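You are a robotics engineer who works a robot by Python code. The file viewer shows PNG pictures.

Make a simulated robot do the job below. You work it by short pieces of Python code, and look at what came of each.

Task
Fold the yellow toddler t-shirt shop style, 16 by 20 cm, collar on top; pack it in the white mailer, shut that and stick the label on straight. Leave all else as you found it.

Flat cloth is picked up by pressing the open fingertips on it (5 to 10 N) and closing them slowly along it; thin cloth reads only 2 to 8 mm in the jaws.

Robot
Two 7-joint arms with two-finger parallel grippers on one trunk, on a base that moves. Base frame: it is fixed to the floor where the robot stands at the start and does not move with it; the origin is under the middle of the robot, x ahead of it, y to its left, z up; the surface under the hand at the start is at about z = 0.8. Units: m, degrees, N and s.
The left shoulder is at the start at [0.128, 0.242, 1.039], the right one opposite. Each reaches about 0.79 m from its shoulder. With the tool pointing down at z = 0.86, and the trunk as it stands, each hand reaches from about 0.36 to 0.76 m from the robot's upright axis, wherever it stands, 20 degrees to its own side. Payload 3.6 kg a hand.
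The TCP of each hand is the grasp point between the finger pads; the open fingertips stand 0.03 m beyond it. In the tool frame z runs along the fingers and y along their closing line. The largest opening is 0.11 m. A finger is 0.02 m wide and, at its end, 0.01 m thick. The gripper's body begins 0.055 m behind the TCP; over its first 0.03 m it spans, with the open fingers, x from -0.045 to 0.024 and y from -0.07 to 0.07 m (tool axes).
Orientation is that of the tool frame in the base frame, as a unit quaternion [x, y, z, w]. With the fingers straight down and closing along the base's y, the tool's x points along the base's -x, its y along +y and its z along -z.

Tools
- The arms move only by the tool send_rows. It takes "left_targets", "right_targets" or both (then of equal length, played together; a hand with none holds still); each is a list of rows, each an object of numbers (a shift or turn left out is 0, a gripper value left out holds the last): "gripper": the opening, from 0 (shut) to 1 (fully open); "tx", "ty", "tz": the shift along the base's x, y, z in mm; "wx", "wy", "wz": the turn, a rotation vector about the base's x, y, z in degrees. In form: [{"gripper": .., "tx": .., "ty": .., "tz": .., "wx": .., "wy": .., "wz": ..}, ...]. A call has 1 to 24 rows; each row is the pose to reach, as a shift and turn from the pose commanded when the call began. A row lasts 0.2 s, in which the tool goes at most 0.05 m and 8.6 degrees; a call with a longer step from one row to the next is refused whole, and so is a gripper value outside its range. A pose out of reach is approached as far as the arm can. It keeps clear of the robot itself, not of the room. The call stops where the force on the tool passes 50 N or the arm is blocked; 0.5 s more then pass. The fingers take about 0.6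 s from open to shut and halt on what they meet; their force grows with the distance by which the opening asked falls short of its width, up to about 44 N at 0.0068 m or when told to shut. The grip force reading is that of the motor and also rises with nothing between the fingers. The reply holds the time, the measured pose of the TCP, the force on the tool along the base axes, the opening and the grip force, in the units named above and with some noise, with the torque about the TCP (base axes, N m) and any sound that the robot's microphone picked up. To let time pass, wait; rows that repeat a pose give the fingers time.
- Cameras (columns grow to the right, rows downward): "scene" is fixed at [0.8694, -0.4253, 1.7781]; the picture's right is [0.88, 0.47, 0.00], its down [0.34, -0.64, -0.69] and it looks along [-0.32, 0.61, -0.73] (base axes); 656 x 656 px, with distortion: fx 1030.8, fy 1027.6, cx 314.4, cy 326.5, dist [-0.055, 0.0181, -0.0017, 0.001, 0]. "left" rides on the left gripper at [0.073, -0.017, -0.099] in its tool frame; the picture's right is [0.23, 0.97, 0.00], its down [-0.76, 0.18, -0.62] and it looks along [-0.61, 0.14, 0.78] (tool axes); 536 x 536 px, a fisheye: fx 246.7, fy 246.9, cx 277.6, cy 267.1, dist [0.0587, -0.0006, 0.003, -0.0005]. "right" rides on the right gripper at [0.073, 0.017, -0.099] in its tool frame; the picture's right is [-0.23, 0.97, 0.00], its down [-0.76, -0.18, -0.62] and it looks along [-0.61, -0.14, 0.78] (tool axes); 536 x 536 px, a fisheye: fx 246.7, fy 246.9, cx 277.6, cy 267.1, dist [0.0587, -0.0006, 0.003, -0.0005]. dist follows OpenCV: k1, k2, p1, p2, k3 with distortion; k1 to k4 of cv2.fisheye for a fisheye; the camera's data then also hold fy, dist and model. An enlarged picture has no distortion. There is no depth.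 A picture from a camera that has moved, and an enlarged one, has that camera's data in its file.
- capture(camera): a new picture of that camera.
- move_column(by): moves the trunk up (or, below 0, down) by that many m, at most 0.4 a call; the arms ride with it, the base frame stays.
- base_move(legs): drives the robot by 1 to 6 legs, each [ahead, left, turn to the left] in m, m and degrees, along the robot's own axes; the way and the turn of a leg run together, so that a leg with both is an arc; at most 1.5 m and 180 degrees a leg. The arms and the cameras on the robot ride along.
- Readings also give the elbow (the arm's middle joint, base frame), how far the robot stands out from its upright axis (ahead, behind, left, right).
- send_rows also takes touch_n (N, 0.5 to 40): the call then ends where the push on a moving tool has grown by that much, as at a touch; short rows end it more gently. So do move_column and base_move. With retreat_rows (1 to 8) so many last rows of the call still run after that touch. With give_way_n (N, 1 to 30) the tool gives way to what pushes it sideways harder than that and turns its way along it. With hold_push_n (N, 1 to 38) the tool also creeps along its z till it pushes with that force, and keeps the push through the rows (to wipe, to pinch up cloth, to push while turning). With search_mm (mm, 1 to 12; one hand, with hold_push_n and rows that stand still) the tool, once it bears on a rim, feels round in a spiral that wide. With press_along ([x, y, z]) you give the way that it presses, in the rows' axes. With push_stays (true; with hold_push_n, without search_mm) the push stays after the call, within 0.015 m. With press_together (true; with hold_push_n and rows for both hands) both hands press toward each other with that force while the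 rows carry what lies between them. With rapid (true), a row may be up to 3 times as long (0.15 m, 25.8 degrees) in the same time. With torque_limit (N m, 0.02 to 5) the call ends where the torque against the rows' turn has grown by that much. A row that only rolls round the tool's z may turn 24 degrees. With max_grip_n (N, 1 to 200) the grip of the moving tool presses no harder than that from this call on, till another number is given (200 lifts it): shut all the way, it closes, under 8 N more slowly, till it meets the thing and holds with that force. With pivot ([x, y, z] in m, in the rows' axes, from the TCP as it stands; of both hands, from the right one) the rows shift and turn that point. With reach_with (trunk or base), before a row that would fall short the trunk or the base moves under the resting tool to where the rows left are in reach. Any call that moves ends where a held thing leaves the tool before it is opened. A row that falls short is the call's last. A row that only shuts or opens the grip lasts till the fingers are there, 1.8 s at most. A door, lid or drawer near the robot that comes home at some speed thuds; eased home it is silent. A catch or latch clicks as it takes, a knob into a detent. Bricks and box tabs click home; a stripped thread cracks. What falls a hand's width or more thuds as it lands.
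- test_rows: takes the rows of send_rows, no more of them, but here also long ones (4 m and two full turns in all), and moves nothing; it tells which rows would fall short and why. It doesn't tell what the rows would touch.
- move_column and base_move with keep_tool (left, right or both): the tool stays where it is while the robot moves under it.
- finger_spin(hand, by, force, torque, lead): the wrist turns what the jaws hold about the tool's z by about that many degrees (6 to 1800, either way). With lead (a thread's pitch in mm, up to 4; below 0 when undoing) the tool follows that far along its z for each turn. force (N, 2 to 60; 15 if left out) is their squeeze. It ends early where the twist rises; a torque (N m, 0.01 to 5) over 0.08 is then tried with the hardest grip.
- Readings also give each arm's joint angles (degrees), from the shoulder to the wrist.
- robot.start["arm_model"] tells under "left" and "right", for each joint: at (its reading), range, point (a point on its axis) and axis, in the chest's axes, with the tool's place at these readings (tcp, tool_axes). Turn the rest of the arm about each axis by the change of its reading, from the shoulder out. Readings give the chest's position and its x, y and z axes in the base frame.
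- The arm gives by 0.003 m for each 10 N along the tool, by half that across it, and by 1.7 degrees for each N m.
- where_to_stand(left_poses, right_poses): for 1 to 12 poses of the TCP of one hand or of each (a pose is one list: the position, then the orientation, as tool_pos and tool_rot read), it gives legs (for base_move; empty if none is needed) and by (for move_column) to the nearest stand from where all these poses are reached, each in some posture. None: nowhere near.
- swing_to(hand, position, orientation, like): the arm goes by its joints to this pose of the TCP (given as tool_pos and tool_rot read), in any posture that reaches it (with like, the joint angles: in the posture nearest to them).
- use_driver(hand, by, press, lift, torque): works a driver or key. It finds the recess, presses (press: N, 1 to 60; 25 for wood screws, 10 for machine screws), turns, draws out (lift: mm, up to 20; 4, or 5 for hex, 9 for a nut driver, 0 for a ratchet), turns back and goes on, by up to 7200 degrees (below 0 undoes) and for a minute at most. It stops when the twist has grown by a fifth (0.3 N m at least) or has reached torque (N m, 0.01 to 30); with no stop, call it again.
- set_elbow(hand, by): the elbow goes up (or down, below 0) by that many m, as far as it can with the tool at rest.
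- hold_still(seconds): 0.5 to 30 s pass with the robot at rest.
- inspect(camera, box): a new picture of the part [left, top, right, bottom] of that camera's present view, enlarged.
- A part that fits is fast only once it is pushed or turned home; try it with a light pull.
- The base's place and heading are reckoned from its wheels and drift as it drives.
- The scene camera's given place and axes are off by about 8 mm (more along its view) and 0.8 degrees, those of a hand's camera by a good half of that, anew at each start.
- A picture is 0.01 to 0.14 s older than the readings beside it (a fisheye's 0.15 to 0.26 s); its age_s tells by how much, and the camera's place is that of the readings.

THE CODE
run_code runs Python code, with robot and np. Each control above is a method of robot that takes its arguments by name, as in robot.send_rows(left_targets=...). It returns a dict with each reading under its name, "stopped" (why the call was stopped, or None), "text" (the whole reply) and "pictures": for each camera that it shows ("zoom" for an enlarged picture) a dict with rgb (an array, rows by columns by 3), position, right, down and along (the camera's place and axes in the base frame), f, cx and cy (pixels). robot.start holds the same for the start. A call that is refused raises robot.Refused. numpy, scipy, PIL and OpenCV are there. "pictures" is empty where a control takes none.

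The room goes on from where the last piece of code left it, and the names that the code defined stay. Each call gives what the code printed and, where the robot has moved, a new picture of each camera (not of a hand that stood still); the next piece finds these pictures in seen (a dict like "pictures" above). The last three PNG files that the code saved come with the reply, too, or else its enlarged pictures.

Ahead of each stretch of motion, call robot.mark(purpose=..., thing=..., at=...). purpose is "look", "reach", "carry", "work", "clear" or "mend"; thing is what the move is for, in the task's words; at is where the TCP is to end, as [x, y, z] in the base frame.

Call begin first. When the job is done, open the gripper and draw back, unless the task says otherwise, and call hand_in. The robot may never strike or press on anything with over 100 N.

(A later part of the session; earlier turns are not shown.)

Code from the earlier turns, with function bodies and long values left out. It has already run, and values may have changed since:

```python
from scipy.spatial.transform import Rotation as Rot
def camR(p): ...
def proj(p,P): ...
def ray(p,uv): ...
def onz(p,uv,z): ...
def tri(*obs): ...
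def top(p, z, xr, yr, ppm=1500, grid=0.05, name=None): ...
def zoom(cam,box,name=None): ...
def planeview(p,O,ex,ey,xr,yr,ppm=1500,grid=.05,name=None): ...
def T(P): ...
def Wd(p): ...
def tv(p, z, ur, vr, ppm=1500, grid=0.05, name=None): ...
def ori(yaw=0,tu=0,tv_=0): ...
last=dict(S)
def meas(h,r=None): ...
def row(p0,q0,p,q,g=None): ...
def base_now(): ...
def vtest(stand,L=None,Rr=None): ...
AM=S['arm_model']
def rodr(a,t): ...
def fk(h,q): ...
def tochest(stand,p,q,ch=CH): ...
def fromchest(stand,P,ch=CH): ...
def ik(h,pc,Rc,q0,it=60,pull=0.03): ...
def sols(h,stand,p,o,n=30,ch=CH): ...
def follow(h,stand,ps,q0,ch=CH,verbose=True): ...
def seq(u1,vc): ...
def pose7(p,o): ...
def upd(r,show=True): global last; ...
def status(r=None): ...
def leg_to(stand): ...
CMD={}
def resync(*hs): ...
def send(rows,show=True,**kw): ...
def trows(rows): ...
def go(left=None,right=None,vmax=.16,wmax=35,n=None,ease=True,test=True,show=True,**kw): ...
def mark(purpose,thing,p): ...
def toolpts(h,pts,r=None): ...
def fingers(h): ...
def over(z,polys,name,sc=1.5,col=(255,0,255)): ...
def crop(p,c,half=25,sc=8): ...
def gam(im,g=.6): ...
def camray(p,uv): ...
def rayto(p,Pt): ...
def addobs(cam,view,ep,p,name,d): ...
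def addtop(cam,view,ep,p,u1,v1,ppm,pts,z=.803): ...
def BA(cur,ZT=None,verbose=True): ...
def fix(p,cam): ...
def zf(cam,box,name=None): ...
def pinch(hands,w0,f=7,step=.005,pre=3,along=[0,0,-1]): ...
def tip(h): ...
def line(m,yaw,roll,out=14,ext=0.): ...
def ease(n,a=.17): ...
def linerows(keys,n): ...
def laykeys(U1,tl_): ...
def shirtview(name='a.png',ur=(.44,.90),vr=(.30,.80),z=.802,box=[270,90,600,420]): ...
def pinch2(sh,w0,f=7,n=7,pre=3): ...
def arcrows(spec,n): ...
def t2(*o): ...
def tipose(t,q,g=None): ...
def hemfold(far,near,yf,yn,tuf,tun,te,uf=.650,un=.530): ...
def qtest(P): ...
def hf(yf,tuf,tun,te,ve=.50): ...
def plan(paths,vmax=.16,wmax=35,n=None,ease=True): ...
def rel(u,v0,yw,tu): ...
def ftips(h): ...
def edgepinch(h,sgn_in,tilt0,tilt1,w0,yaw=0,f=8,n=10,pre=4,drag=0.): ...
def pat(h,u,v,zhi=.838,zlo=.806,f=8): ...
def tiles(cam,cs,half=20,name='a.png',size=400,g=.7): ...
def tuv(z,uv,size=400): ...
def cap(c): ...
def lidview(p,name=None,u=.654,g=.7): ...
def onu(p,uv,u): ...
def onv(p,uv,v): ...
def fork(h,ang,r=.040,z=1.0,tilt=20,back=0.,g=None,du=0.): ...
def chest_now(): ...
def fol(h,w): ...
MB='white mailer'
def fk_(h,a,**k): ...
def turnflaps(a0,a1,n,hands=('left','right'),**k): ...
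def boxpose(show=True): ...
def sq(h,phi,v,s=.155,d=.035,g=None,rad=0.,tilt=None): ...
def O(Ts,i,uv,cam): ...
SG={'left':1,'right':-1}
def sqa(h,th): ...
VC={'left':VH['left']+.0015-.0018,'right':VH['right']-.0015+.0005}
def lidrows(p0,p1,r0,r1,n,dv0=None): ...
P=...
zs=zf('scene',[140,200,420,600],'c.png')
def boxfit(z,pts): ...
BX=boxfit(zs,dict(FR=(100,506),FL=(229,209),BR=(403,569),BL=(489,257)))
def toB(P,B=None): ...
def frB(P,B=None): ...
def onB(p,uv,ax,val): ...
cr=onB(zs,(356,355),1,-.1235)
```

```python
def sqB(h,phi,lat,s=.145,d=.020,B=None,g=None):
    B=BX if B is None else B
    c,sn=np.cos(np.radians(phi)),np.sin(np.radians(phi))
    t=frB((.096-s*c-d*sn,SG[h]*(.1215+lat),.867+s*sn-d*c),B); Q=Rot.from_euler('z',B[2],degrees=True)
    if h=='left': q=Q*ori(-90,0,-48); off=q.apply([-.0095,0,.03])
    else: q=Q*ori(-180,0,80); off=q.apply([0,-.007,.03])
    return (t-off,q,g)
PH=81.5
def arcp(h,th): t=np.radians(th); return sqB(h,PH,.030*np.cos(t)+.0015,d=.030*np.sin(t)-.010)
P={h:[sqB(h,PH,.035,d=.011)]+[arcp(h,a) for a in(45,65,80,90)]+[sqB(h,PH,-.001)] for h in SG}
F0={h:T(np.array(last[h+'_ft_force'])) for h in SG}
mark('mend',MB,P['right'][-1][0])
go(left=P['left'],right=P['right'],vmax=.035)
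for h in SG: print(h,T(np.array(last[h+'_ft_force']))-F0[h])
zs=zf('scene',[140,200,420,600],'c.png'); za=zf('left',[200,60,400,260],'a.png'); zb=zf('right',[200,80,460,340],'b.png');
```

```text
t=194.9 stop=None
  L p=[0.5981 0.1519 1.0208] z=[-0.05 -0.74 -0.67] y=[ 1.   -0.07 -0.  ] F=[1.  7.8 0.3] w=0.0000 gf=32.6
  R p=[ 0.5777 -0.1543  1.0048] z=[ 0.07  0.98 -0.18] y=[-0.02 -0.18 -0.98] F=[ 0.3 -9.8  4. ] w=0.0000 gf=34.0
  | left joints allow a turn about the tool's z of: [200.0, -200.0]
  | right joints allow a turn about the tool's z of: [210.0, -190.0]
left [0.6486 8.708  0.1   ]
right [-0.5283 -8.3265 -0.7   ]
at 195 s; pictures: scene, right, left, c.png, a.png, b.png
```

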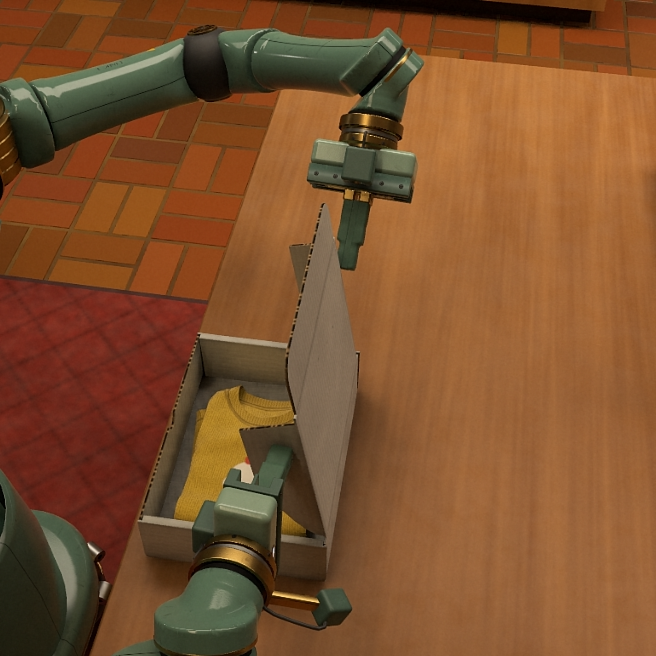

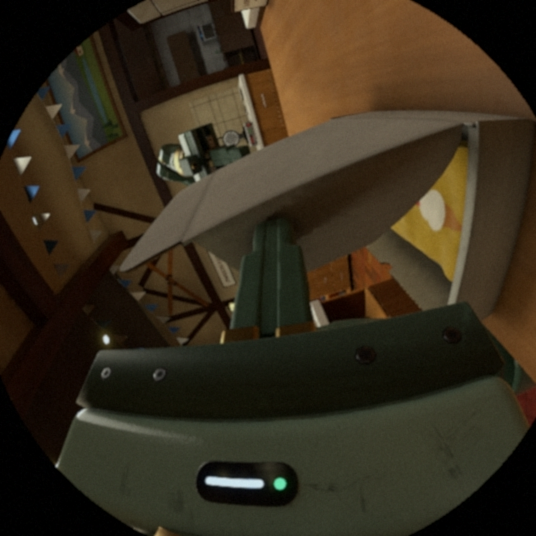

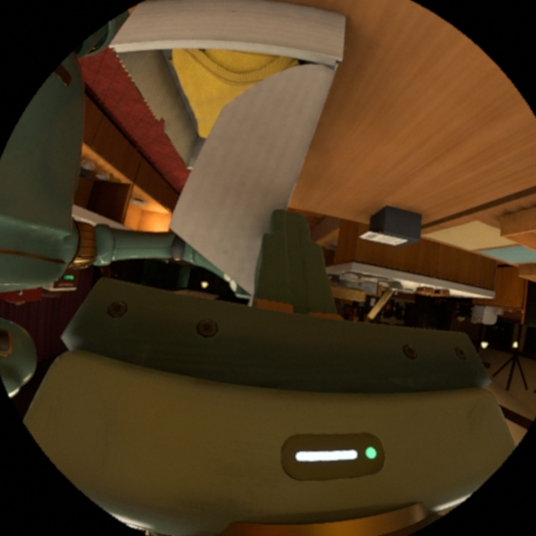

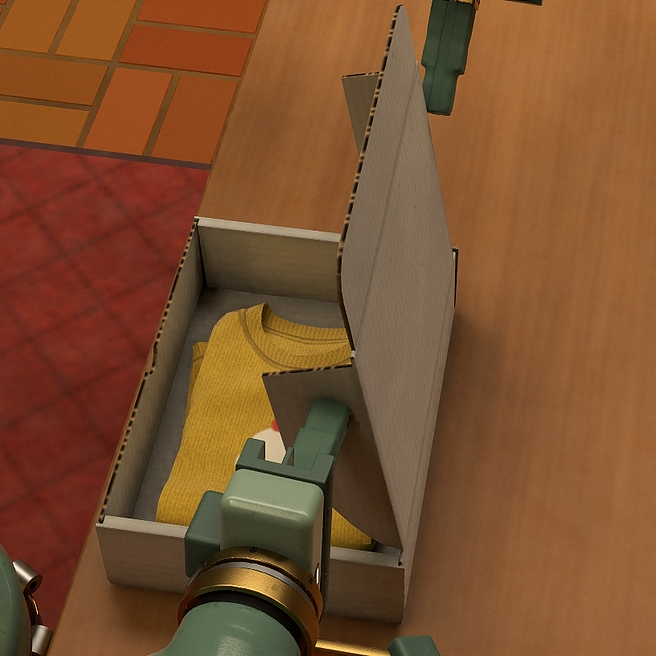

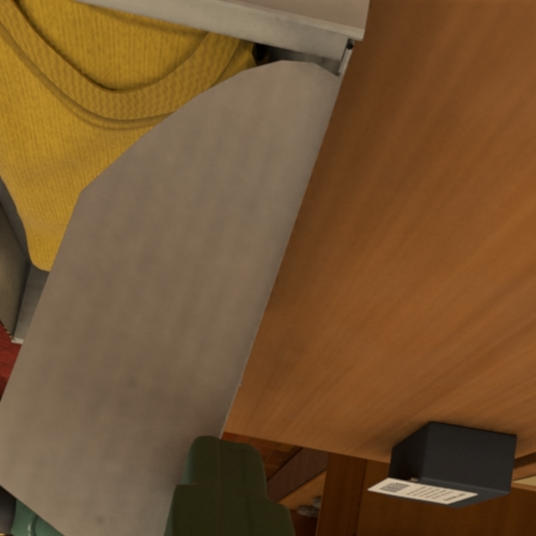

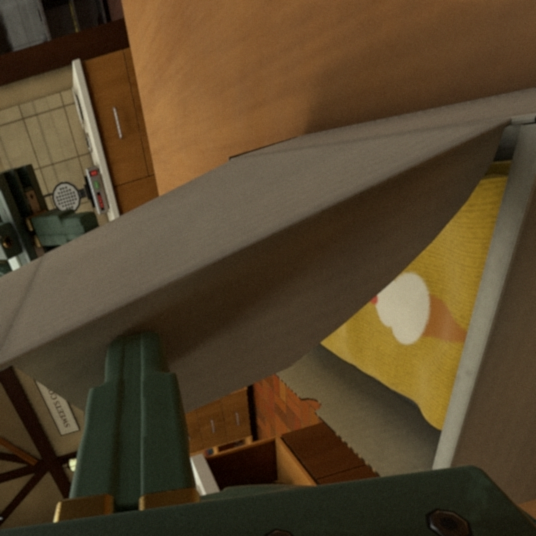

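```python
BX=boxfit(zs,dict(FR=(97,523),FL=(194,217),BR=(404,565),BL=(458,248)))
cr=onB(zs,(353,354),1,-.1235); print('crease R',cr,np.degrees(np.arctan2(cr[2]-.867,.096-cr[0])))
def vb(h,phi,lat=0.,gap=0.,vt=35,pitch=0,w=None,s=.147,d=.045,B=None,g=True):
    """V grip on the lid's side crease. lat: lower finger's distance outside the flap (at 90 deg); gap: upper finger off the lid"""
    B=BX if B is None else B; sg=SG[h]
    c,sn=np.cos(np.radians(phi)),np.sin(np.radians(phi))
    es=np.array([-c,0,sn]); en=np.array([sn,0,c]); eo=np.array([0,sg,0.])
    t=np.radians(vt); z=-eo*np.cos(t)-en*np.sin(t); up=en*np.cos(t)-eo*np.sin(t)
    p=np.radians(pitch); z2=z*np.cos(p)-es*np.sin(p); x=es*np.cos(p)+z*np.sin(p)   # x: toward the lid's front
    if h=='right': x=-x
    y=np.cross(z2,x); q=Rot.from_matrix(np.stack([x,y,z2],1))
    w=w or (d+.0015)/np.cos(t)
    lead=z2*.03+(es*np.cos(p)+z*np.sin(p))*(.009 if pitch>0 else 0)
    low=np.array([.096,sg*.1215,.867])+es*s-en*(d-gap)+eo*(.0015+lat)
    tcp=low+up*w/2-lead
    return (frB(tcp,B),Rot.from_euler('z',B[2],degrees=True)*q,w if g else None)
def vpath(h,vt,p0,p1):
    return [vb(h,80,.06,.0135,vt,p0),vb(h,80,0,0,vt,p0)]+[vb(h,ph,0,0,vt,p0+(p1-p0)*(80-ph)/54) for ph in(65,50,38,26)]+[vb(h,26,.03,.01,vt,p1)]
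for vt,p0,p1 in[(30,35,10),(35,25,10),(35,0,0),(40,40,20)]:
    P={h:vpath(h,vt,p0,p1) for h in SG}; print(vt,p0,p1,qtest(P))
P={h:vpath(h,35,25,10) for h in SG}
fol('left',P['left']); fol('right',P['right']); print([np.round(x[1].as_matrix()[:,0],2) for x in(P['left'][0],P['right'][0])])
```

```text
box centre [0.5215 0.    ] yaw 1.049120400657722 res [ 0.1 -0.5  0.2  0.7  0.1 -0.8 -0.4  0.5]
crease R [ 0.0661 -0.1235  1.0605] 81.22390440124673
30 35 10 left hand would fall short: row 1, 2 (row 1: joint 5 at its end (1 is at the shoulder); short by 0.019 m and 62.0 degrees; another posture of the arm reaches the last pose; with reach_with the robot looks for a place from which the rows are in reach)
35 25 10 left hand would fall short: row 1, 2, 3 (row 1: joint 5 at its end (1 is at the shoulder); short by 0.026 m and 95.0 degrees; another posture of the arm reaches the last pose; with reach_with the robot looks for a place from which the rows are in reach)
35 0 0 left hand would fall short: row 1, 2, 3, 4, 5 (row 1: joint 5 at its end (1 is at the shoulder); short by 0.035 m and 128.0 degrees; another posture of the arm reaches the last pose; with reach_with the robot looks for a place from which the rows are in reach)
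40 40 20 left hand would fall short: row 1, 2, 3 (row 1: joint 5 at its end (1 is at the shoulder); short by 0.015 m and 56.0 degrees; another posture of the arm reaches the last pose; with reach_with the robot looks for a place from which the rows are in reach)
left [107.2, 44.1, -68.7, 81.4, 155.6, -98.5, -22.6]
   [0.598 0.149 1.02 ] [ 102   41  -59   81  153 -105  -17] err 0.000 0.0 elbow [0.38 0.42 1.03]
   [0.597 0.194 1.018] [ 156   13 -145   34  162 -162  150] err 0.325 117.8 elbow [0.35 0.28 1.25]
   [0.585 0.133 1.016] [  96   28  -47   62  162 -139  154] err 0.053 16.9 elbow [0.41 0.36 1.  ]
   [0.549 0.133 1.001] [  90   37  -46   83  162 -119  137] err 0.009 2.9 elbow [0.38 0.4  0.97]
   [0.518 0.132 0.977] [  84   45  -47   99  155 -103  120] err 0.000 0.0 elbow [0.35 0.44 0.96]
   [0.498 0.132 0.953] [ 77  50 -44 108 147 -95 109] err 0.000 0.0 elbow [0.33 0.46 0.94]
   [0.485 0.132 0.926] [ 69  52 -40 115 139 -89  98] err 0.000 0.0 elbow [0.3  0.47 0.93]
   [0.488 0.162 0.935] [ 69  56 -38 112 144 -92  95] err 0.000 0.0 elbow [0.29 0.48 0.94]
right [84.8, 54.4, -58.2, 97.2, -53.3, 62.4, 9.5]
   [ 0.577 -0.15   1.006] [ 85  54 -58  97 -53  62  10] err 0.000 0.0 elbow [ 0.33 -0.49  0.97]
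   [ 0.604 -0.191  1.018] [116  32 -91  49 -76 134  30] err 0.000 0.0 elbow [ 0.41 -0.39  1.08]
   [ 0.59  -0.131  1.016] [113  30 -85  59 -70 119  47] err 0.000 0.0 elbow [ 0.41 -0.38  1.07]
   [ 0.553 -0.132  1.001] [109  41 -78  81 -69 101  53] err 0.000 0.0 elbow [ 0.39 -0.43  1.05]
   [ 0.523 -0.132  0.977] [103  49 -74  97 -70  89  52] err 0.000 0.0 elbow [ 0.36 -0.47  1.02]
   [ 0.503 -0.133  0.953] [ 97  54 -71 106 -73  80  49] err 0.000 0.0 elbow [ 0.34 -0.49  1.01]
   [ 0.489 -0.133  0.926] [ 92  57 -70 113 -75  72  44] err 0.000 0.0 elbow [ 0.32 -0.5   0.99]
   [ 0.494 -0.163  0.935] [ 92  60 -68 111 -74  77  38] err 0.000 0.0 elbow [ 0.31 -0.51  1.  ]
[array([-0.39, -0.35,  0.85]), array([ 0.4 , -0.34, -0.85])]
at 195 s; pictures: scene
```

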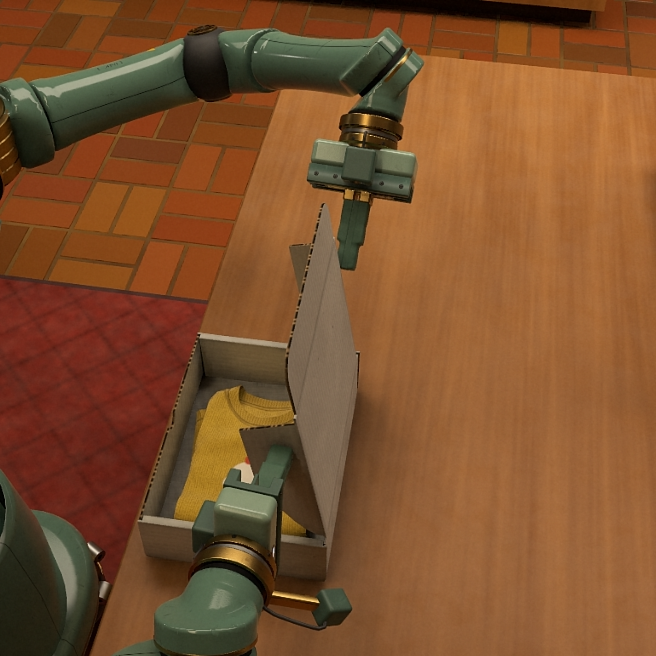

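```python
import inspect as _i
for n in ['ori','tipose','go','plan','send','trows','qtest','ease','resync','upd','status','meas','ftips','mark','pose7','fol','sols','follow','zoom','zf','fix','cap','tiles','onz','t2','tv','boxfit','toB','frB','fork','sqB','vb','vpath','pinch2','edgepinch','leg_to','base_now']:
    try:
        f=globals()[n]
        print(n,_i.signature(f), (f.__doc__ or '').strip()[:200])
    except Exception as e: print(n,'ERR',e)
print(BX); print(CMD)
status()
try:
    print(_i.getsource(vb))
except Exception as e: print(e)
```

```text
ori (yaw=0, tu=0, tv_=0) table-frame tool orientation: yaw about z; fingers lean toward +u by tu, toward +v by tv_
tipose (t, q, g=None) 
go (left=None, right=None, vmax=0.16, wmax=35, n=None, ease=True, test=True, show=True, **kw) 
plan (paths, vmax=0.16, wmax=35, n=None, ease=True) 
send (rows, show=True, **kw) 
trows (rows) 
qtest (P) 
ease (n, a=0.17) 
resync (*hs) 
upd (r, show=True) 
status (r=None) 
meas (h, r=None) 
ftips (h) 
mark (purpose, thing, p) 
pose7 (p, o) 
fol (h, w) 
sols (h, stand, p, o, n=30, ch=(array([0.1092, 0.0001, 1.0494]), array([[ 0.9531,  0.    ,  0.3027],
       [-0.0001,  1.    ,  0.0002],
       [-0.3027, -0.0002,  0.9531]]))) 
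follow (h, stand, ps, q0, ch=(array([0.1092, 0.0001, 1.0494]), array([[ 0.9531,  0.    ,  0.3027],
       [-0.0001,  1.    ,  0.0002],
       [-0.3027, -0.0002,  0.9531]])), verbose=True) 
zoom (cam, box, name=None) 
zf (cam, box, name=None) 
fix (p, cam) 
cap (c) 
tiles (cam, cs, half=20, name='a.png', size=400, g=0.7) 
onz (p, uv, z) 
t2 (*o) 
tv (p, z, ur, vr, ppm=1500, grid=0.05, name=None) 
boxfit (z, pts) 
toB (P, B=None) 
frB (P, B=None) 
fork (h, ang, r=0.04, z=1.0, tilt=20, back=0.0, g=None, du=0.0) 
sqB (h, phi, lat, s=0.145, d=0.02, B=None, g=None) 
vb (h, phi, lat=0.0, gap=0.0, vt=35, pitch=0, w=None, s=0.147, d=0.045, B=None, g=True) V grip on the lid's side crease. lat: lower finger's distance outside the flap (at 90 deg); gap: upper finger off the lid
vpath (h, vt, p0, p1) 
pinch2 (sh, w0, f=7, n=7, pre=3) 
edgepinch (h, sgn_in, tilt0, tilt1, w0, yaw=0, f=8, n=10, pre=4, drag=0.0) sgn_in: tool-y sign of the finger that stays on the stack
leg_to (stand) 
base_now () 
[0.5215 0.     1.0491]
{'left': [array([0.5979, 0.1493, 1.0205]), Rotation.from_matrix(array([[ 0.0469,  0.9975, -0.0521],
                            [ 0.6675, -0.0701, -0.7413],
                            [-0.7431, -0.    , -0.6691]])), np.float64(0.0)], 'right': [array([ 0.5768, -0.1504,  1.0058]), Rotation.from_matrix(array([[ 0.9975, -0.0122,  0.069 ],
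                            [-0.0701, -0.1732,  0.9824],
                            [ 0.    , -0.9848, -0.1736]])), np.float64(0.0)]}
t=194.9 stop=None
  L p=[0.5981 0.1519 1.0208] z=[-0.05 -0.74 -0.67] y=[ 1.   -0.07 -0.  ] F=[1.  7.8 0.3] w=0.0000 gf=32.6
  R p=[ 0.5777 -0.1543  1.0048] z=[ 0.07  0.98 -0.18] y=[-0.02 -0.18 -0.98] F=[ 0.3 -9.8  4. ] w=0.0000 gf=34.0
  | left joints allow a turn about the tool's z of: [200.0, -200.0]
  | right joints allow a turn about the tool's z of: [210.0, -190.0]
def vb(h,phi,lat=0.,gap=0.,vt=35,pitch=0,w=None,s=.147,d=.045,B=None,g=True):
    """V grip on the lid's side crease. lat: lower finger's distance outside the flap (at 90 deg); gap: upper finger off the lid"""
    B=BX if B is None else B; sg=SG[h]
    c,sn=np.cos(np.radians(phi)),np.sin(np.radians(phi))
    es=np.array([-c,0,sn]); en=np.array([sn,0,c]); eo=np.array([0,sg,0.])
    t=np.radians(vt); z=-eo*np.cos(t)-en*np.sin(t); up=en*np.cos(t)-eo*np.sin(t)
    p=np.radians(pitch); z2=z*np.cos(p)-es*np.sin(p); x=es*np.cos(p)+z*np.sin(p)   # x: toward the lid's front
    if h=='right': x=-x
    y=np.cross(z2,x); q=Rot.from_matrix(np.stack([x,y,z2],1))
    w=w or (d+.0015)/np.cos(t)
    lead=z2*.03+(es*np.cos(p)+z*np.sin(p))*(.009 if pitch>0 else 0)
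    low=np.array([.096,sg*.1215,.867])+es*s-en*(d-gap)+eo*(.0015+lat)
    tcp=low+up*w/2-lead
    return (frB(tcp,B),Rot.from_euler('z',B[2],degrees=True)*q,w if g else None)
at 195 s; pictures: none, as the robot has not moved
```

```python
from PIL import Image
for c in ['scene','left','right']:
    p=robot.capture(camera=c)['pictures'][c]
    Image.fromarray(p['rgb']).save(c+'_now.png')
```

```text
at 195 s; pictures: scene_now.png, left_now.png, right_now.png
```

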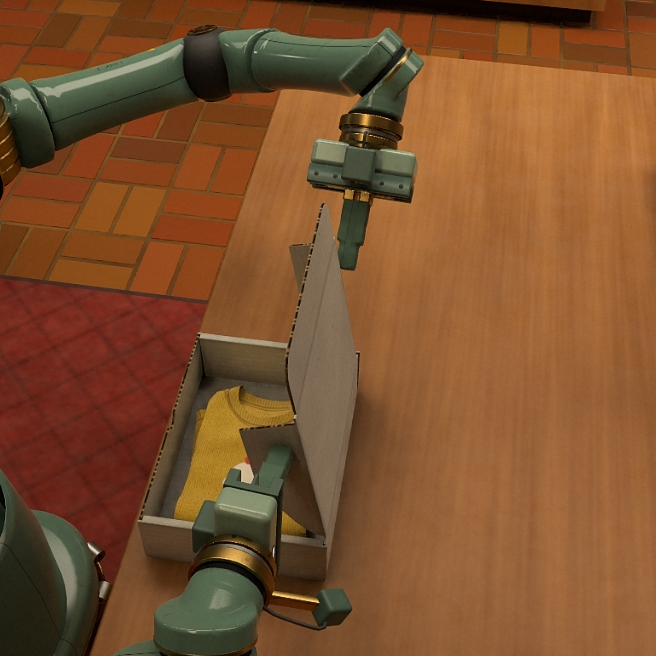

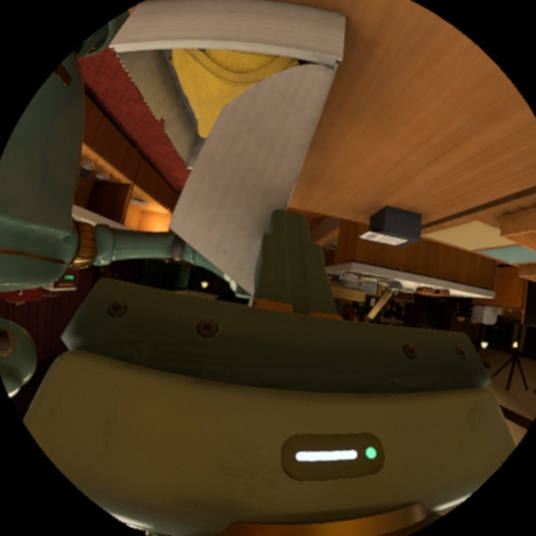

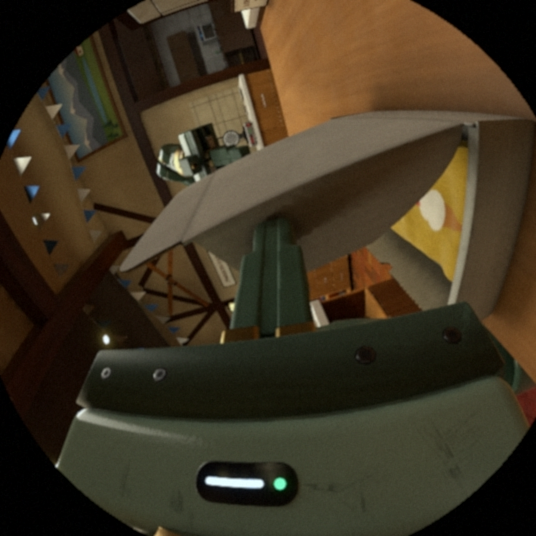

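```python
def lidax(phi):
    c,s=np.cos(np.radians(phi)),np.sin(np.radians(phi)); return np.array([-c,0,s]),np.array([s,0,c])
HG=np.array([.096,0,.867]); EY=np.array([0,1.,0])
def inT(p,q,g,B=None):
    B=BX if B is None else B
    return (frB(p,B),Rot.from_euler('z',B[2],degrees=True)*q,g)
def ffork(phi,th,beta=25,y0=-.0,rt=.014,g=None,dz=0.,B=None):
    """fork on the front flap; rt: distance of the finger tips' middle from the crease"""
    es,en=lidax(phi); f,n=lidax(phi-th); b=np.radians(beta)
    z=-f*np.cos(b)+EY*np.sin(b); x=EY*np.cos(b)+f*np.sin(b); y=np.cross(z,x)
    tip=HG+es*.192+f*rt+EY*y0+[0,0,dz]
    return inT(tip-z*.03,Rot.from_matrix(np.stack([x,y,z],1)),g,B)
for beta in (15,25,35):
    w=[ffork(86,0,beta,rt=.09),ffork(86,0,beta)]+[ffork(90,t,beta) for t in (30,60,90,110)]
    print(beta,qtest({'right':w}))
    fol('right',w)
print(AM['left']['range'])
```

```text
15 right hand would fall short: row 5, 6 (row 5: joint 1, 5 at its end (1 is at the shoulder); short by 0.01 m and 14.0 degrees; another posture of the arm reaches the last pose; with reach_with the robot looks for a place from which the rows are in reach)
right [84.8, 54.4, -58.2, 97.2, -53.3, 62.4, 9.5]
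   [ 0.577 -0.15   1.006] [ 85  54 -58  97 -53  62  10] err 0.000 0.0 elbow [ 0.33 -0.49  0.97]
   [ 0.596 -0.006  1.177] [145  -3 -96  34 -98 129 -93] err 0.000 0.0 elbow [ 0.38 -0.21  1.22]
   [ 0.601 -0.006  1.101] [137   6 -92  56 -97 113 -75] err 0.000 0.0 elbow [ 0.4  -0.26  1.19]
   [ 0.596 -0.006  1.096] [ 137   18  -89   87 -112   91  -49] err 0.000 0.0 elbow [ 0.4  -0.32  1.19]
   [ 0.58  -0.007  1.08 ] [ 141   23  -99  114 -145   80  -18] err 0.000 0.0 elbow [ 0.38 -0.34  1.2 ]
   [ 0.575 -0.007  1.059] [ 168  -16 -145  128 -162   78   56] err 0.091 19.7 elbow [ 0.3  -0.15  1.28]
   [ 0.577 -0.007  1.044] [ 168  -21 -145  125 -162  105   64] err 0.073 37.2 elbow [ 0.29 -0.12  1.27]
25 right hand would fall short: row 5, 6 (row 5: joint 5 at its end (1 is at the shoulder); short by 0.013 m and 20.0 degrees; another posture of the arm reaches the last pose; with reach_with the robot looks for a place from which the rows are in reach)
right [84.8, 54.4, -58.2, 97.2, -53.3, 62.4, 9.5]
   [ 0.577 -0.15   1.006] [ 85  54 -58  97 -53  62  10] err 0.000 0.0 elbow [ 0.33 -0.49  0.97]
   [ 0.596 -0.011  1.175] [141   6 -87  47 -94 118 -81] err 0.000 0.0 elbow [ 0.39 -0.26  1.21]
   [ 0.601 -0.011  1.1  ] [132  13 -85  64 -94 105 -69] err 0.000 0.0 elbow [ 0.41 -0.29  1.17]
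   [ 0.597 -0.011  1.095] [ 132   23  -84   91 -109   84  -49] err 0.000 0.0 elbow [ 0.4  -0.35  1.16]
   [ 0.582 -0.012  1.08 ] [ 133   30  -93  117 -145   71  -21] err 0.000 0.0 elbow [ 0.39 -0.38  1.16]
   [ 0.577 -0.012  1.059] [ 168  -12 -145  133 -162   78   62] err 0.115 32.8 elbow [ 0.3  -0.17  1.29]
   [ 0.579 -0.012  1.045] [ 168  -21 -145  130 -162  105   74] err 0.089 49.6 elbow [ 0.29 -0.12  1.27]
35 right hand would fall short: row 5, 6 (row 5: joint 5 at its end (1 is at the shoulder); short by 0.012 m and 18.0 degrees; another posture of the arm reaches the last pose; with reach_with the robot looks for a place from which the rows are in reach)
right [84.8, 54.4, -58.2, 97.2, -53.3, 62.4, 9.5]
   [ 0.577 -0.15   1.006] [ 85  54 -58  97 -53  62  10] err 0.000 0.0 elbow [ 0.33 -0.49  0.97]
   [ 0.596 -0.016  1.173] [135  13 -79  56 -90 108 -73] err 0.000 0.0 elbow [ 0.4  -0.3   1.18]
   [ 0.602 -0.016  1.097] [127  19 -79  70 -91  97 -65] err 0.000 0.0 elbow [ 0.42 -0.33  1.14]
   [ 0.599 -0.016  1.092] [ 126   28  -79   94 -105   76  -51] err 0.000 0.0 elbow [ 0.4  -0.37  1.13]
   [ 0.584 -0.016  1.078] [ 124   35  -86  117 -140   61  -28] err 0.000 0.0 elbow [ 0.39 -0.41  1.12]
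   [ 0.579 -0.016  1.059] [ 124   37 -101  132 -162   67   -7] err 0.091 32.7 elbow [ 0.39 -0.41  1.11]
   [ 0.582 -0.016  1.046] [ 168  -21 -145  134 -162  107   83] err 0.109 63.1 elbow [ 0.29 -0.12  1.27]
[[-66.0, 170.0], [-23.0, 147.0], [-147.0, 147.0], [2.0, 144.0], [-164.0, 164.0], [-164.0, 164.0], [-172.0, 172.0]]
at 195 s; pictures: scene
```

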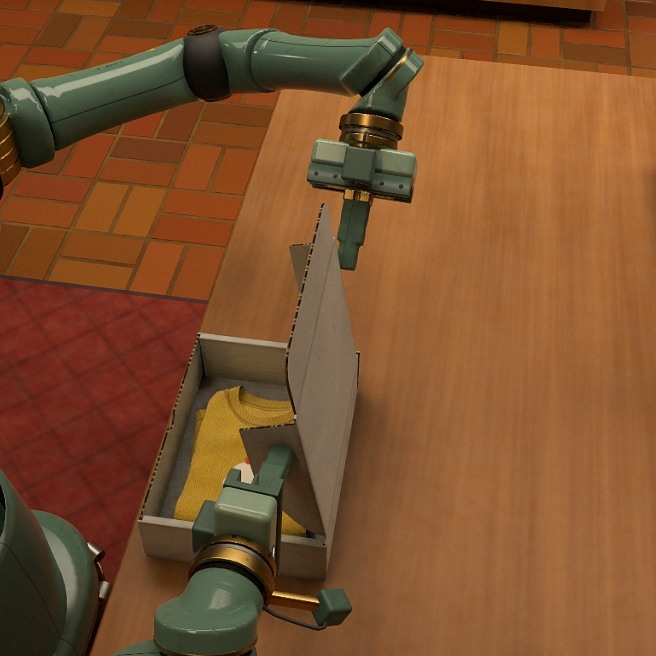

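```python
def ffork(phi,th,beta=25,y0=0.,rt=.014,g=None,dz=0.,B=None):
    """left hand as a fork on the front flap; rt: distance of the finger tips' middle from the crease"""
    es,en=lidax(phi); f,n=lidax(phi-th); b=np.radians(beta)
    z=-f*np.cos(b)-EY*np.sin(b); x=EY*np.cos(b)-f*np.sin(b); y=np.cross(z,x)
    tip=HG+es*.192+f*rt+EY*y0+[0,0,dz]
    return inT(tip-z*.03,Rot.from_matrix(np.stack([x,y,z],1)),g,B)
for beta,y0 in ((10,.02),(20,.02),(30,.02),(40,.0)):
    w=[ffork(86,0,beta,y0,rt=.09),ffork(86,0,beta,y0)]+[ffork(90,t,beta,y0) for t in (30,60,90,110)]
    print(beta,qtest({'left':w}))
    fol('left',w)
```

```text
10 every row is in reach
left [107.2, 44.1, -68.7, 81.4, 155.6, -98.5, -22.6]
   [0.598 0.149 1.02 ] [ 102   41  -59   81  153 -105  -17] err 0.000 0.0 elbow [0.38 0.42 1.03]
   [0.595 0.027 1.178] [ 138    1  -73   39  162 -150   20] err 0.008 2.5 elbow [0.4  0.21 1.2 ]
   [0.601 0.027 1.102] [ 130    9  -77   60  153 -131   14] err 0.000 0.0 elbow [0.42 0.26 1.16]
   [0.595 0.027 1.097] [ 128   20  -76   90  121 -112   16] err 0.000 0.0 elbow [0.41 0.31 1.15]
   [0.579 0.026 1.081] [ 124   26  -80  117   85 -107   30] err 0.000 0.0 elbow [0.41 0.34 1.12]
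   [0.573 0.026 1.059] [ 110   26  -88  129   42 -115   37] err 0.000 0.0 elbow [0.42 0.34 1.05]
   [0.576 0.026 1.044] [  97   26  -91  126    4 -108   30] err 0.000 0.0 elbow [0.42 0.34 0.98]
20 every row is in reach
left [107.2, 44.1, -68.7, 81.4, 155.6, -98.5, -22.6]
   [0.598 0.149 1.02 ] [ 102   41  -59   81  153 -105  -17] err 0.000 0.0 elbow [0.38 0.42 1.03]
   [0.595 0.032 1.176] [ 134    8  -69   50  158 -136   14] err 0.000 0.0 elbow [0.4  0.25 1.19]
   [0.601 0.032 1.101] [ 124   15  -69   66  147 -125   12] err 0.000 0.0 elbow [0.42 0.29 1.14]
   [0.596 0.032 1.096] [ 121   24  -68   94  117 -107   10] err 0.000 0.0 elbow [0.41 0.33 1.12]
   [0.58  0.031 1.08 ] [114  31 -71 120  79 -98  17] err 0.000 0.0 elbow [0.41 0.37 1.08]
   [0.575 0.031 1.059] [100  33 -77 132  31 -95  17] err 0.000 0.0 elbow [0.41 0.38 1.  ]
   [0.577 0.031 1.045] [ 89  33 -81 128  -7 -84  15] err 0.000 0.0 elbow [0.39 0.38 0.95]
30 every row is in reach
left [107.2, 44.1, -68.7, 81.4, 155.6, -98.5, -22.6]
   [0.598 0.149 1.02 ] [ 102   41  -59   81  153 -105  -17] err 0.000 0.0 elbow [0.38 0.42 1.03]
   [0.595 0.036 1.174] [ 128   14  -61   58  152 -128   12] err 0.000 0.0 elbow [0.41 0.28 1.16]
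   [0.601 0.036 1.098] [ 118   19  -60   72  143 -119   10] err 0.000 0.0 elbow [0.43 0.31 1.1 ]
   [0.597 0.036 1.094] [ 113   27  -59   96  114 -102    4] err 0.000 0.0 elbow [0.42 0.35 1.08]
   [0.582 0.036 1.079] [104  34 -60 121  77 -89   3] err 0.000 0.0 elbow [0.4  0.38 1.03]
   [0.577 0.036 1.059] [ 87  36 -63 131  29 -75  -3] err 0.000 0.0 elbow [0.38 0.4  0.95]
   [0.579 0.036 1.045] [ 75  37 -65 128  -9 -58  -5] err 0.000 0.0 elbow [0.36 0.4  0.9 ]
40 every row is in reach
left [107.2, 44.1, -68.7, 81.4, 155.6, -98.5, -22.6]
   [0.598 0.149 1.02 ] [ 102   41  -59   81  153 -105  -17] err 0.000 0.0 elbow [0.38 0.42 1.03]
   [0.596 0.021 1.171] [ 122   15  -53   64  145 -119    9] err 0.000 0.0 elbow [0.42 0.29 1.13]
   [0.601 0.021 1.095] [ 110   19  -52   75  137 -112    7] err 0.000 0.0 elbow [0.43 0.31 1.07]
   [0.599 0.021 1.091] [104  25 -50  97 111 -97  -3] err 0.000 0.0 elbow [0.42 0.34 1.04]
   [0.585 0.02  1.077] [ 94  31 -50 118  77 -82 -11] err 0.000 0.0 elbow [0.4  0.37 0.99]
   [0.58  0.02  1.059] [ 77  33 -50 128  36 -61 -25] err 0.000 0.0 elbow [0.37 0.38 0.91]
   [0.582 0.02  1.046] [ 65  32 -49 125   5 -39 -35] err 0.000 0.0 elbow [0.35 0.38 0.86]
at 195 s; pictures: scene
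```

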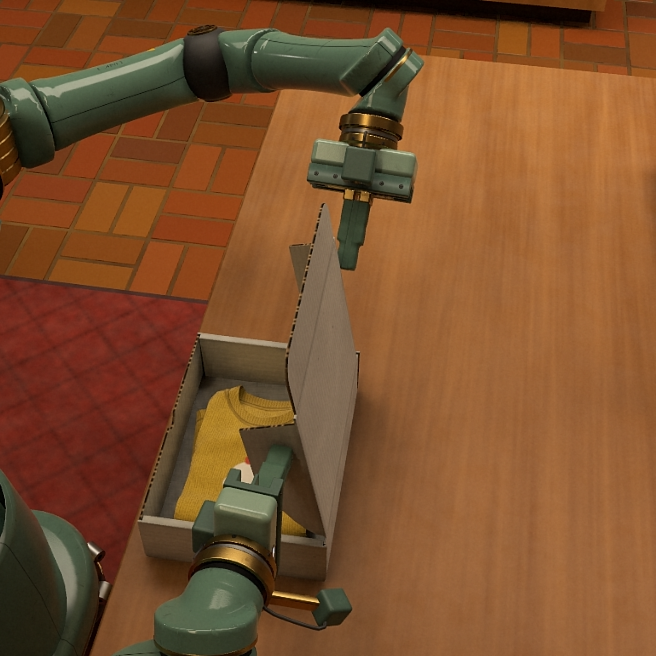

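```python
def vg(h,phi,a=90,gap=0.,vt=25,pitch=50,s=.147,d=.045,B=None,g=True,w=None):
    """V grip on a side crease: lower finger's corner on the flap (folded by a) at d, upper finger's corner gap off the lid"""
    es,en=lidax(phi); eo=EY*SG[h]; t,p,A=np.radians([vt,pitch,a])
    z0=-eo*np.cos(t)-en*np.sin(t); up=en*np.cos(t)-eo*np.sin(t)
    z=z0*np.cos(p)-es*np.sin(p); xin=es*np.cos(p)+z0*np.sin(p); x=-xin; y=np.cross(z,x)
    f=eo*np.cos(A)-en*np.sin(A); nf=en*np.cos(A)+eo*np.sin(A)
    low=HG+eo*.1215+es*s+f*d+nf*.0015
    if w is None: w=(.0015+gap-(low-HG)@en)/np.cos(t)
    tcp=low+up*w/2-z*.03-xin*.009
    return inT(tcp,Rot.from_matrix(np.stack([x,y,z],1)),w if g else None,B)
def vp(h,vt0,vt1,p0,p1,ph0=85,ph1=22):
    W=[vg(h,ph0,40,.03,vt0,p0),vg(h,ph0,92,0,vt0,p0)]
    for k in (.25,.5,.75,1): W.append(vg(h,ph0+(ph1-ph0)*k,95,0,vt0+(vt1-vt0)*k,p0+(p1-p0)*k))
    return W
for a in ((25,35,55,15),(25,40,60,25),(20,35,55,30)):
    print(a); print(qtest({'left':vp('left',*a)})); fol('left',vp('left',*a))
RH=Rot.from_matrix(np.array([[0,-1,0],[-1,0,0],[0,0,-1.]]).T)
def rimR(x=-.045,dz=0,tilt=8,B=None):
    q=Rot.from_euler('x',tilt,degrees=True)*RH
    return inT(np.array([x,-.129,.868+.0012+dz])-q.apply([0,0,.03]),q,0.,B)
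print(rimR()[1].as_matrix().round(2))
W=[rimR()]+vp('right',25,35,55,15)
print(qtest({'right':W})); _=fol('right',W)
```

```text
(25, 35, 55, 15)
every row is in reach
left [107.2, 44.1, -68.7, 81.4, 155.6, -98.5, -22.6]
   [0.598 0.149 1.02 ] [ 102   41  -59   81  153 -105  -17] err 0.000 0.0 elbow [0.38 0.42 1.03]
   [0.612 0.167 1.034] [ 112   32  -65   65  162 -132  -24] err 0.002 0.7 elbow [0.41 0.38 1.07]
   [0.589 0.134 1.032] [ 112   33  -66   74  160 -124  -22] err 0.000 0.0 elbow [0.4  0.38 1.07]
   [0.549 0.132 1.015] [ 101   43  -56   96  148 -108  -32] err 0.000 0.0 elbow [0.37 0.43 1.02]
   [0.516 0.131 0.989] [ 88  49 -48 110 139 -96 -46] err 0.000 0.0 elbow [0.34 0.45 0.98]
   [0.492 0.13  0.956] [ 75  53 -41 118 133 -88 -63] err 0.000 0.0 elbow [0.31 0.47 0.95]
   [0.478 0.128 0.918] [ 64  53 -36 122 128 -84 -81] err 0.000 0.0 elbow [0.29 0.47 0.91]
(25, 40, 60, 25)
every row is in reach
left [107.2, 44.1, -68.7, 81.4, 155.6, -98.5, -22.6]
   [0.598 0.149 1.02 ] [ 102   41  -59   81  153 -105  -17] err 0.000 0.0 elbow [0.38 0.42 1.03]
   [0.611 0.165 1.036] [ 115   32  -69   67  161 -130  -24] err 0.000 0.0 elbow [0.4  0.38 1.08]
   [0.588 0.132 1.034] [ 115   33  -70   75  158 -123  -21] err 0.000 0.0 elbow [0.4  0.38 1.08]
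   [0.548 0.129 1.018] [ 106   43  -62   97  145 -108  -31] err 0.000 0.0 elbow [0.38 0.43 1.04]
   [0.514 0.128 0.992] [ 96  50 -55 113 135 -96 -43] err 0.000 0.0 elbow [0.35 0.46 1.01]
   [0.489 0.126 0.959] [ 86  55 -51 123 125 -85 -57] err 0.000 0.0 elbow [0.32 0.48 0.98]
   [0.474 0.122 0.922] [ 76  58 -49 129 116 -77 -72] err 0.000 0.0 elbow [0.3  0.49 0.96]
(20, 35, 55, 30)
every row is in reach
left [107.2, 44.1, -68.7, 81.4, 155.6, -98.5, -22.6]
   [0.598 0.149 1.02 ] [ 102   41  -59   81  153 -105  -17] err 0.000 0.0 elbow [0.38 0.42 1.03]
   [0.61  0.171 1.034] [ 111   35  -64   69  159 -127  -21] err 0.000 0.0 elbow [0.4  0.39 1.06]
   [0.587 0.137 1.032] [ 110   35  -64   78  156 -121  -18] err 0.000 0.0 elbow [0.4  0.39 1.06]
   [0.547 0.134 1.016] [ 101   44  -57  100  143 -106  -28] err 0.000 0.0 elbow [0.37 0.43 1.03]
   [0.513 0.132 0.991] [ 92  52 -51 116 132 -93 -40] err 0.000 0.0 elbow [0.34 0.46 1.  ]
   [0.487 0.13  0.958] [ 81  57 -47 127 120 -81 -54] err 0.000 0.0 elbow [0.3  0.48 0.97]
   [0.471 0.127 0.921] [ 70  61 -45 134 106 -70 -69] err 0.000 0.0 elbow [0.27 0.5  0.95]
[[ 0.02 -1.   -0.  ]
 [-0.99 -0.02  0.14]
 [-0.14  0.   -0.99]]
every row is in reach
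right [84.8, 54.4, -58.2, 97.2, -53.3, 62.4, 9.5]
   [ 0.577 -0.15   1.006] [ 85  54 -58  97 -53  62  10] err 0.000 0.0 elbow [ 0.33 -0.49  0.97]
   [ 0.479 -0.134  0.899] [ 118   41  -93  117 -109   99  134] err 0.000 0.0 elbow [ 0.38 -0.43  1.08]
   [ 0.618 -0.164  1.034] [124  31 -90  62 -88 117  61] err 0.000 0.0 elbow [ 0.4  -0.39  1.12]
   [ 0.594 -0.132  1.032] [123  32 -87  71 -86 111  72] err 0.000 0.0 elbow [ 0.4  -0.39  1.11]
   [ 0.554 -0.131  1.015] [116  44 -78  93 -84  94  79] err 0.000 0.0 elbow [ 0.37 -0.45  1.08]
   [ 0.521 -0.131  0.989] [107  52 -73 108 -83  80  76] err 0.000 0.0 elbow [ 0.34 -0.48  1.04]
   [ 0.497 -0.131  0.956] [ 98  58 -70 117 -83  70  66] err 0.000 0.0 elbow [ 0.32 -0.5   1.01]
   [ 0.483 -0.129  0.918] [ 91  60 -70 120 -83  64  52] err 0.000 0.0 elbow [ 0.31 -0.51  0.99]
at 195 s; pictures: scene
```

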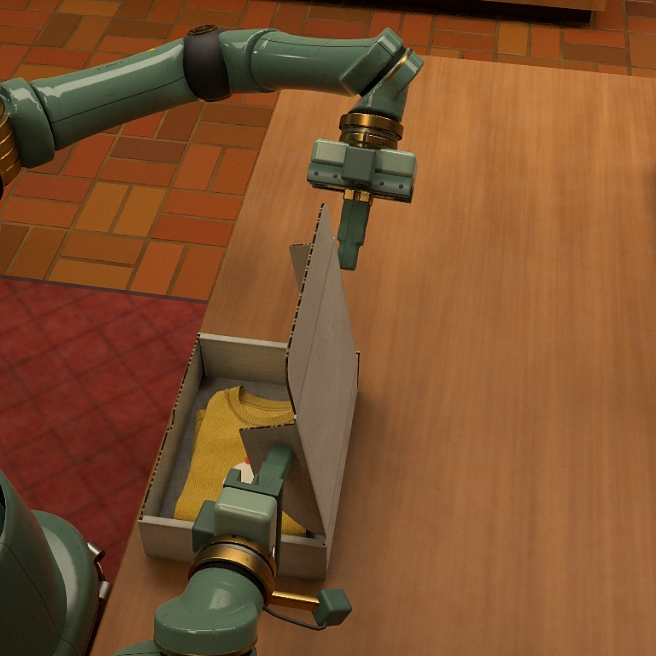

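```python
pL,qL,_=CMD['left']; pR,qR,_=CMD['right']
fl=ffork(85,0,22,.025,rt=.088,g=.045)
rr=rimR(-.06,.018)
def slerp(a,b,k): return Rot.from_rotvec((b*a.inv()).as_rotvec()*k)*a
WL=[(pL+[.002,.004,0],qL,0.),(pL+[.012,.035,.01],qL,0.),(np.array([.607,.172,1.11]),slerp(qL,fl[1],.3),.01),(np.array([.60,.125,1.172]),slerp(qL,fl[1],.65),.03),fl]
qa=slerp(qR,rr[1],.42); qb=slerp(qR,rr[1],.8)
WR=[(pR+[.004,-.018,0],qR,0.),(pR+[.010,-.06,0],slerp(qR,rr[1],.08),0.),tipose((.535,-.20,.965),qa,0.),tipose((.475,-.165,.915),qb,0.),rr]
rows=plan({'left':WL,'right':WR},.16,42)
print(len(rows['left']),trows(rows))
for a,b in zip(rows['left'],rows['right']):
    print(np.round(a[0]+a[1].apply([0,0,.03]),3),np.round(a[2],3),'|',np.round(b[0]+b[1].apply([0,0,.03]),3),'cam',np.round(b[0]+b[1].apply([.073,.017,-.099]),3))
```

```text
18 every row is in reach
[0.597 0.128 1.   ] 0.0 | [ 0.58  -0.126  1.001] cam [ 0.644 -0.26   1.006]
[0.598 0.131 1.   ] 0.0 | [ 0.583 -0.14   1.001] cam [ 0.647 -0.275  1.006]
[0.605 0.152 1.005] 0.0 | [ 0.588 -0.169  0.999] cam [ 0.647 -0.306  1.007]
[0.608 0.162 1.015] 0.001 | [ 0.591 -0.184  0.997] cam [ 0.639 -0.325  1.009]
[0.608 0.161 1.03 ] 0.003 | [ 0.583 -0.189  0.992] cam [ 0.622 -0.332  1.01 ]
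[0.608 0.159 1.048] 0.005 | [ 0.569 -0.193  0.985] cam [ 0.598 -0.338  1.01 ]
[0.607 0.157 1.067] 0.007 | [ 0.553 -0.197  0.976] cam [ 0.572 -0.341  1.009]
[0.607 0.154 1.083] 0.009 | [ 0.538 -0.199  0.967] cam [ 0.548 -0.342  1.009]
[0.606 0.15  1.098] 0.013 | [ 0.526 -0.2    0.959] cam [ 0.528 -0.34   1.01 ]
[0.606 0.144 1.113] 0.017 | [ 0.512 -0.196  0.949] cam [ 0.508 -0.332  1.01 ]
[0.605 0.137 1.127] 0.02 | [ 0.499 -0.189  0.94 ] cam [ 0.489 -0.32   1.01 ]
[0.603 0.127 1.138] 0.024 | [ 0.487 -0.179  0.93 ] cam [ 0.473 -0.304  1.01 ]
[0.602 0.116 1.145] 0.028 | [ 0.478 -0.17   0.92 ] cam [ 0.462 -0.288  1.01 ]
[0.6   0.101 1.146] 0.033 | [ 0.473 -0.16   0.91 ] cam [ 0.455 -0.271  1.009]
[0.598 0.075 1.147] 0.038 | [ 0.468 -0.149  0.901] cam [ 0.451 -0.252  1.008]
[0.595 0.049 1.146] 0.042 | [ 0.466 -0.139  0.893] cam [ 0.449 -0.235  1.006]
[0.593 0.032 1.146] 0.044 | [ 0.464 -0.132  0.889] cam [ 0.449 -0.224  1.005]
[0.593 0.026 1.146] 0.045 | [ 0.464 -0.13   0.887] cam [ 0.449 -0.221  1.005]
at 195 s; pictures: scene
```

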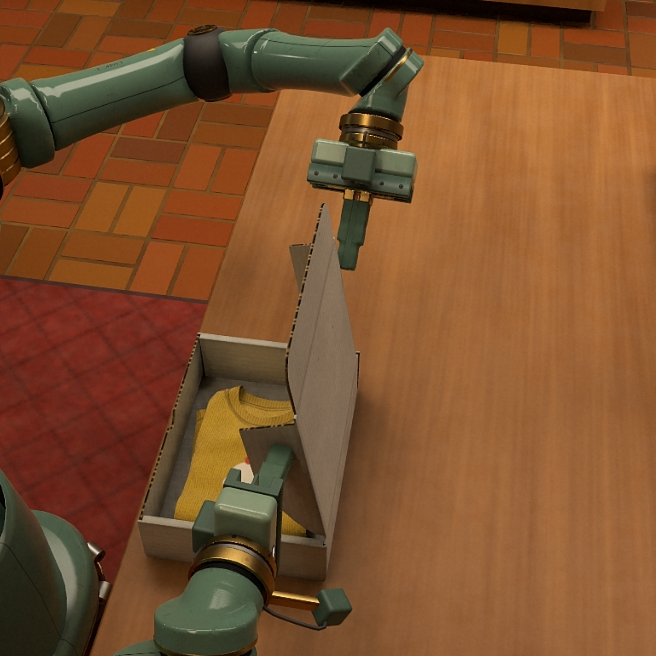

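```python
mark('reach',MB,fl[0])
r=send(rows)
z=zf('scene',[110,170,410,600],'a.png')
```

```text
t=199.3 stop=None
  L p=[0.5901 0.0368 1.1736] z=[ 0.09 -0.37 -0.92] y=[1.   0.02 0.09] F=[ 0.2 -0.2  0.2] w=0.0450 gf=0.1
  R p=[ 0.4647 -0.1349  0.9159] z=[-0.01  0.13 -0.99] y=[-1.   -0.02  0.01] F=[ 0.  -0.3  0.1] w=0.0000 gf=34.0
  | left joints allow a turn about the tool's z of: [210.0, -170.0]
  | right joints allow a turn about the tool's z of: [40.0, -310.0]
at 199 s; pictures: scene, right, left, a.png
```

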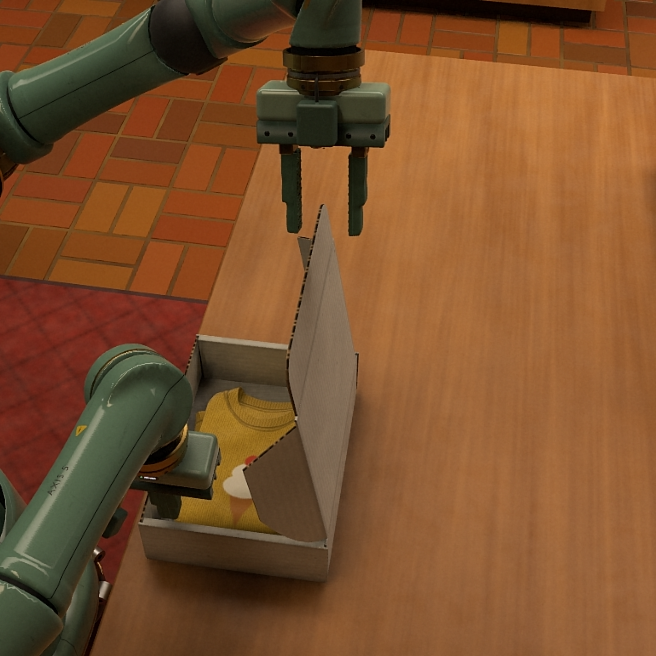

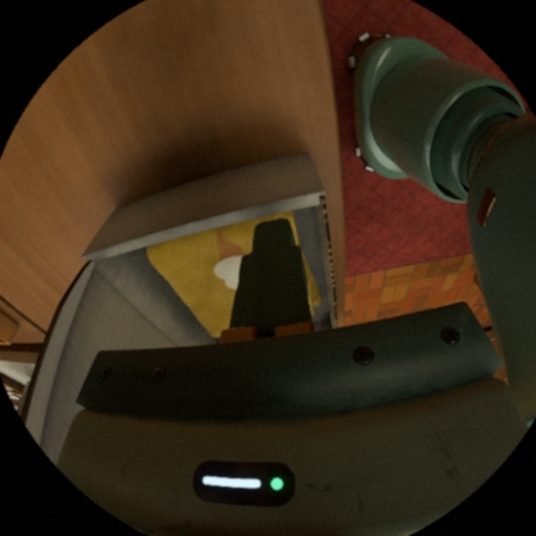

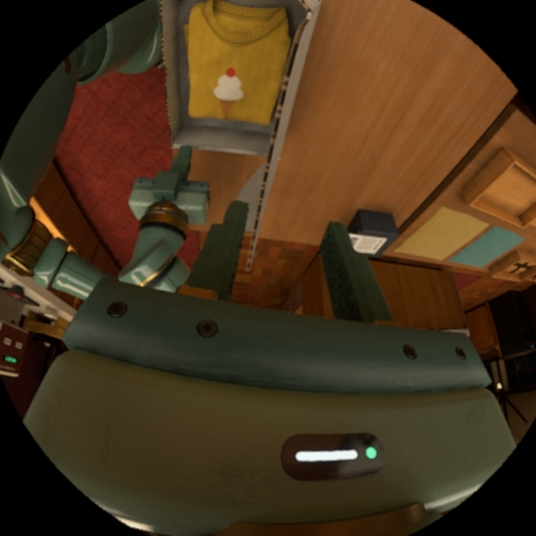

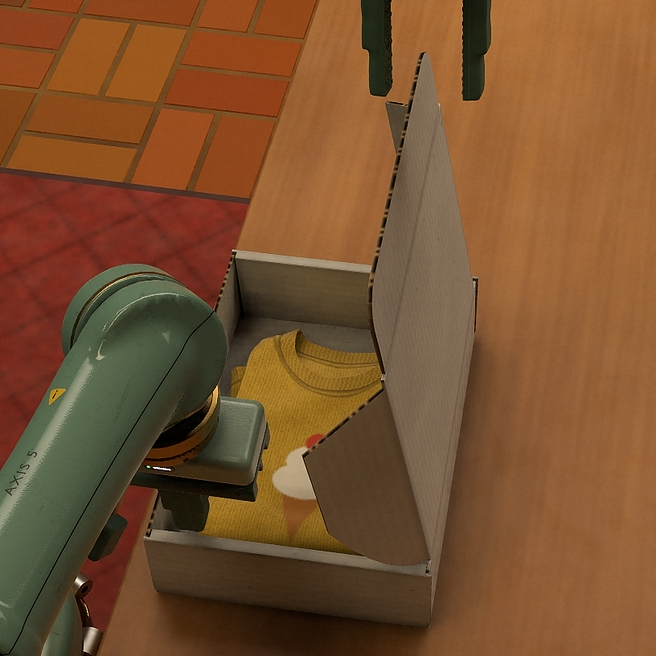

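```python
from PIL import ImageDraw
B1=boxfit(z,{'FR':(145,538),'FL':(234,251),'BR':(430,573),'BL':(478,279)})
def projT(p,P):
    d=Wd(np.array(P,float))-p['position']; x,y,zz=d@p['right'],d@p['down'],d@p['along']
    return (p['cx']+p['f']*x/zz,p['cy']+p['f']*y/zz)
def overlay(p,B,phi,th=0,aL=50,aR=50,name='b.png',k=2):
    im=Image.fromarray(p['rgb']).resize((p['rgb'].shape[1]*k,p['rgb'].shape[0]*k),Image.BICUBIC); D=ImageDraw.Draw(im)
    def L(pts,c):
        q=[tuple((np.array(projT(p,frB(x,B)))+.5)*k) for x in pts]; D.line(q,fill=c,width=1)
    L([(-.098,-.134,.868),(-.098,.134,.868),(.098,.134,.868),(.098,-.134,.868),(-.098,-.134,.868)],'cyan')
    es,en=lidax(phi); f,n=lidax(phi-th); C=HG+es*.192
    L([HG-EY*.1215,C-EY*.1215,C+EY*.1215,HG+EY*.1215],'red')
    L([C-EY*.119,C+f*.06-EY*.1,C+f*.06+EY*.1,C+EY*.119],'lime')
    for sg,a in((1,aL),(-1,aR)):
        g=EY*sg*np.cos(np.radians(a))-en*np.sin(np.radians(a)); o=HG+EY*sg*.1215
        L([o+es*.184,o+es*.158+g*.062,o+es*.06+g*.062],'magenta')
    im.save(name)
overlay(z,B1,81.5,aL=45,aR=55)
zl=zf('left',[150,0,380,300],'a.png')
```

```text
box centre [ 0.5224 -0.0031] yaw 1.4303907488848853 res [-0.3  0.2 -0.8  0.6  1.  -1.8  0.1  1. ]
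at 199 s; pictures: b.png, a.png
```

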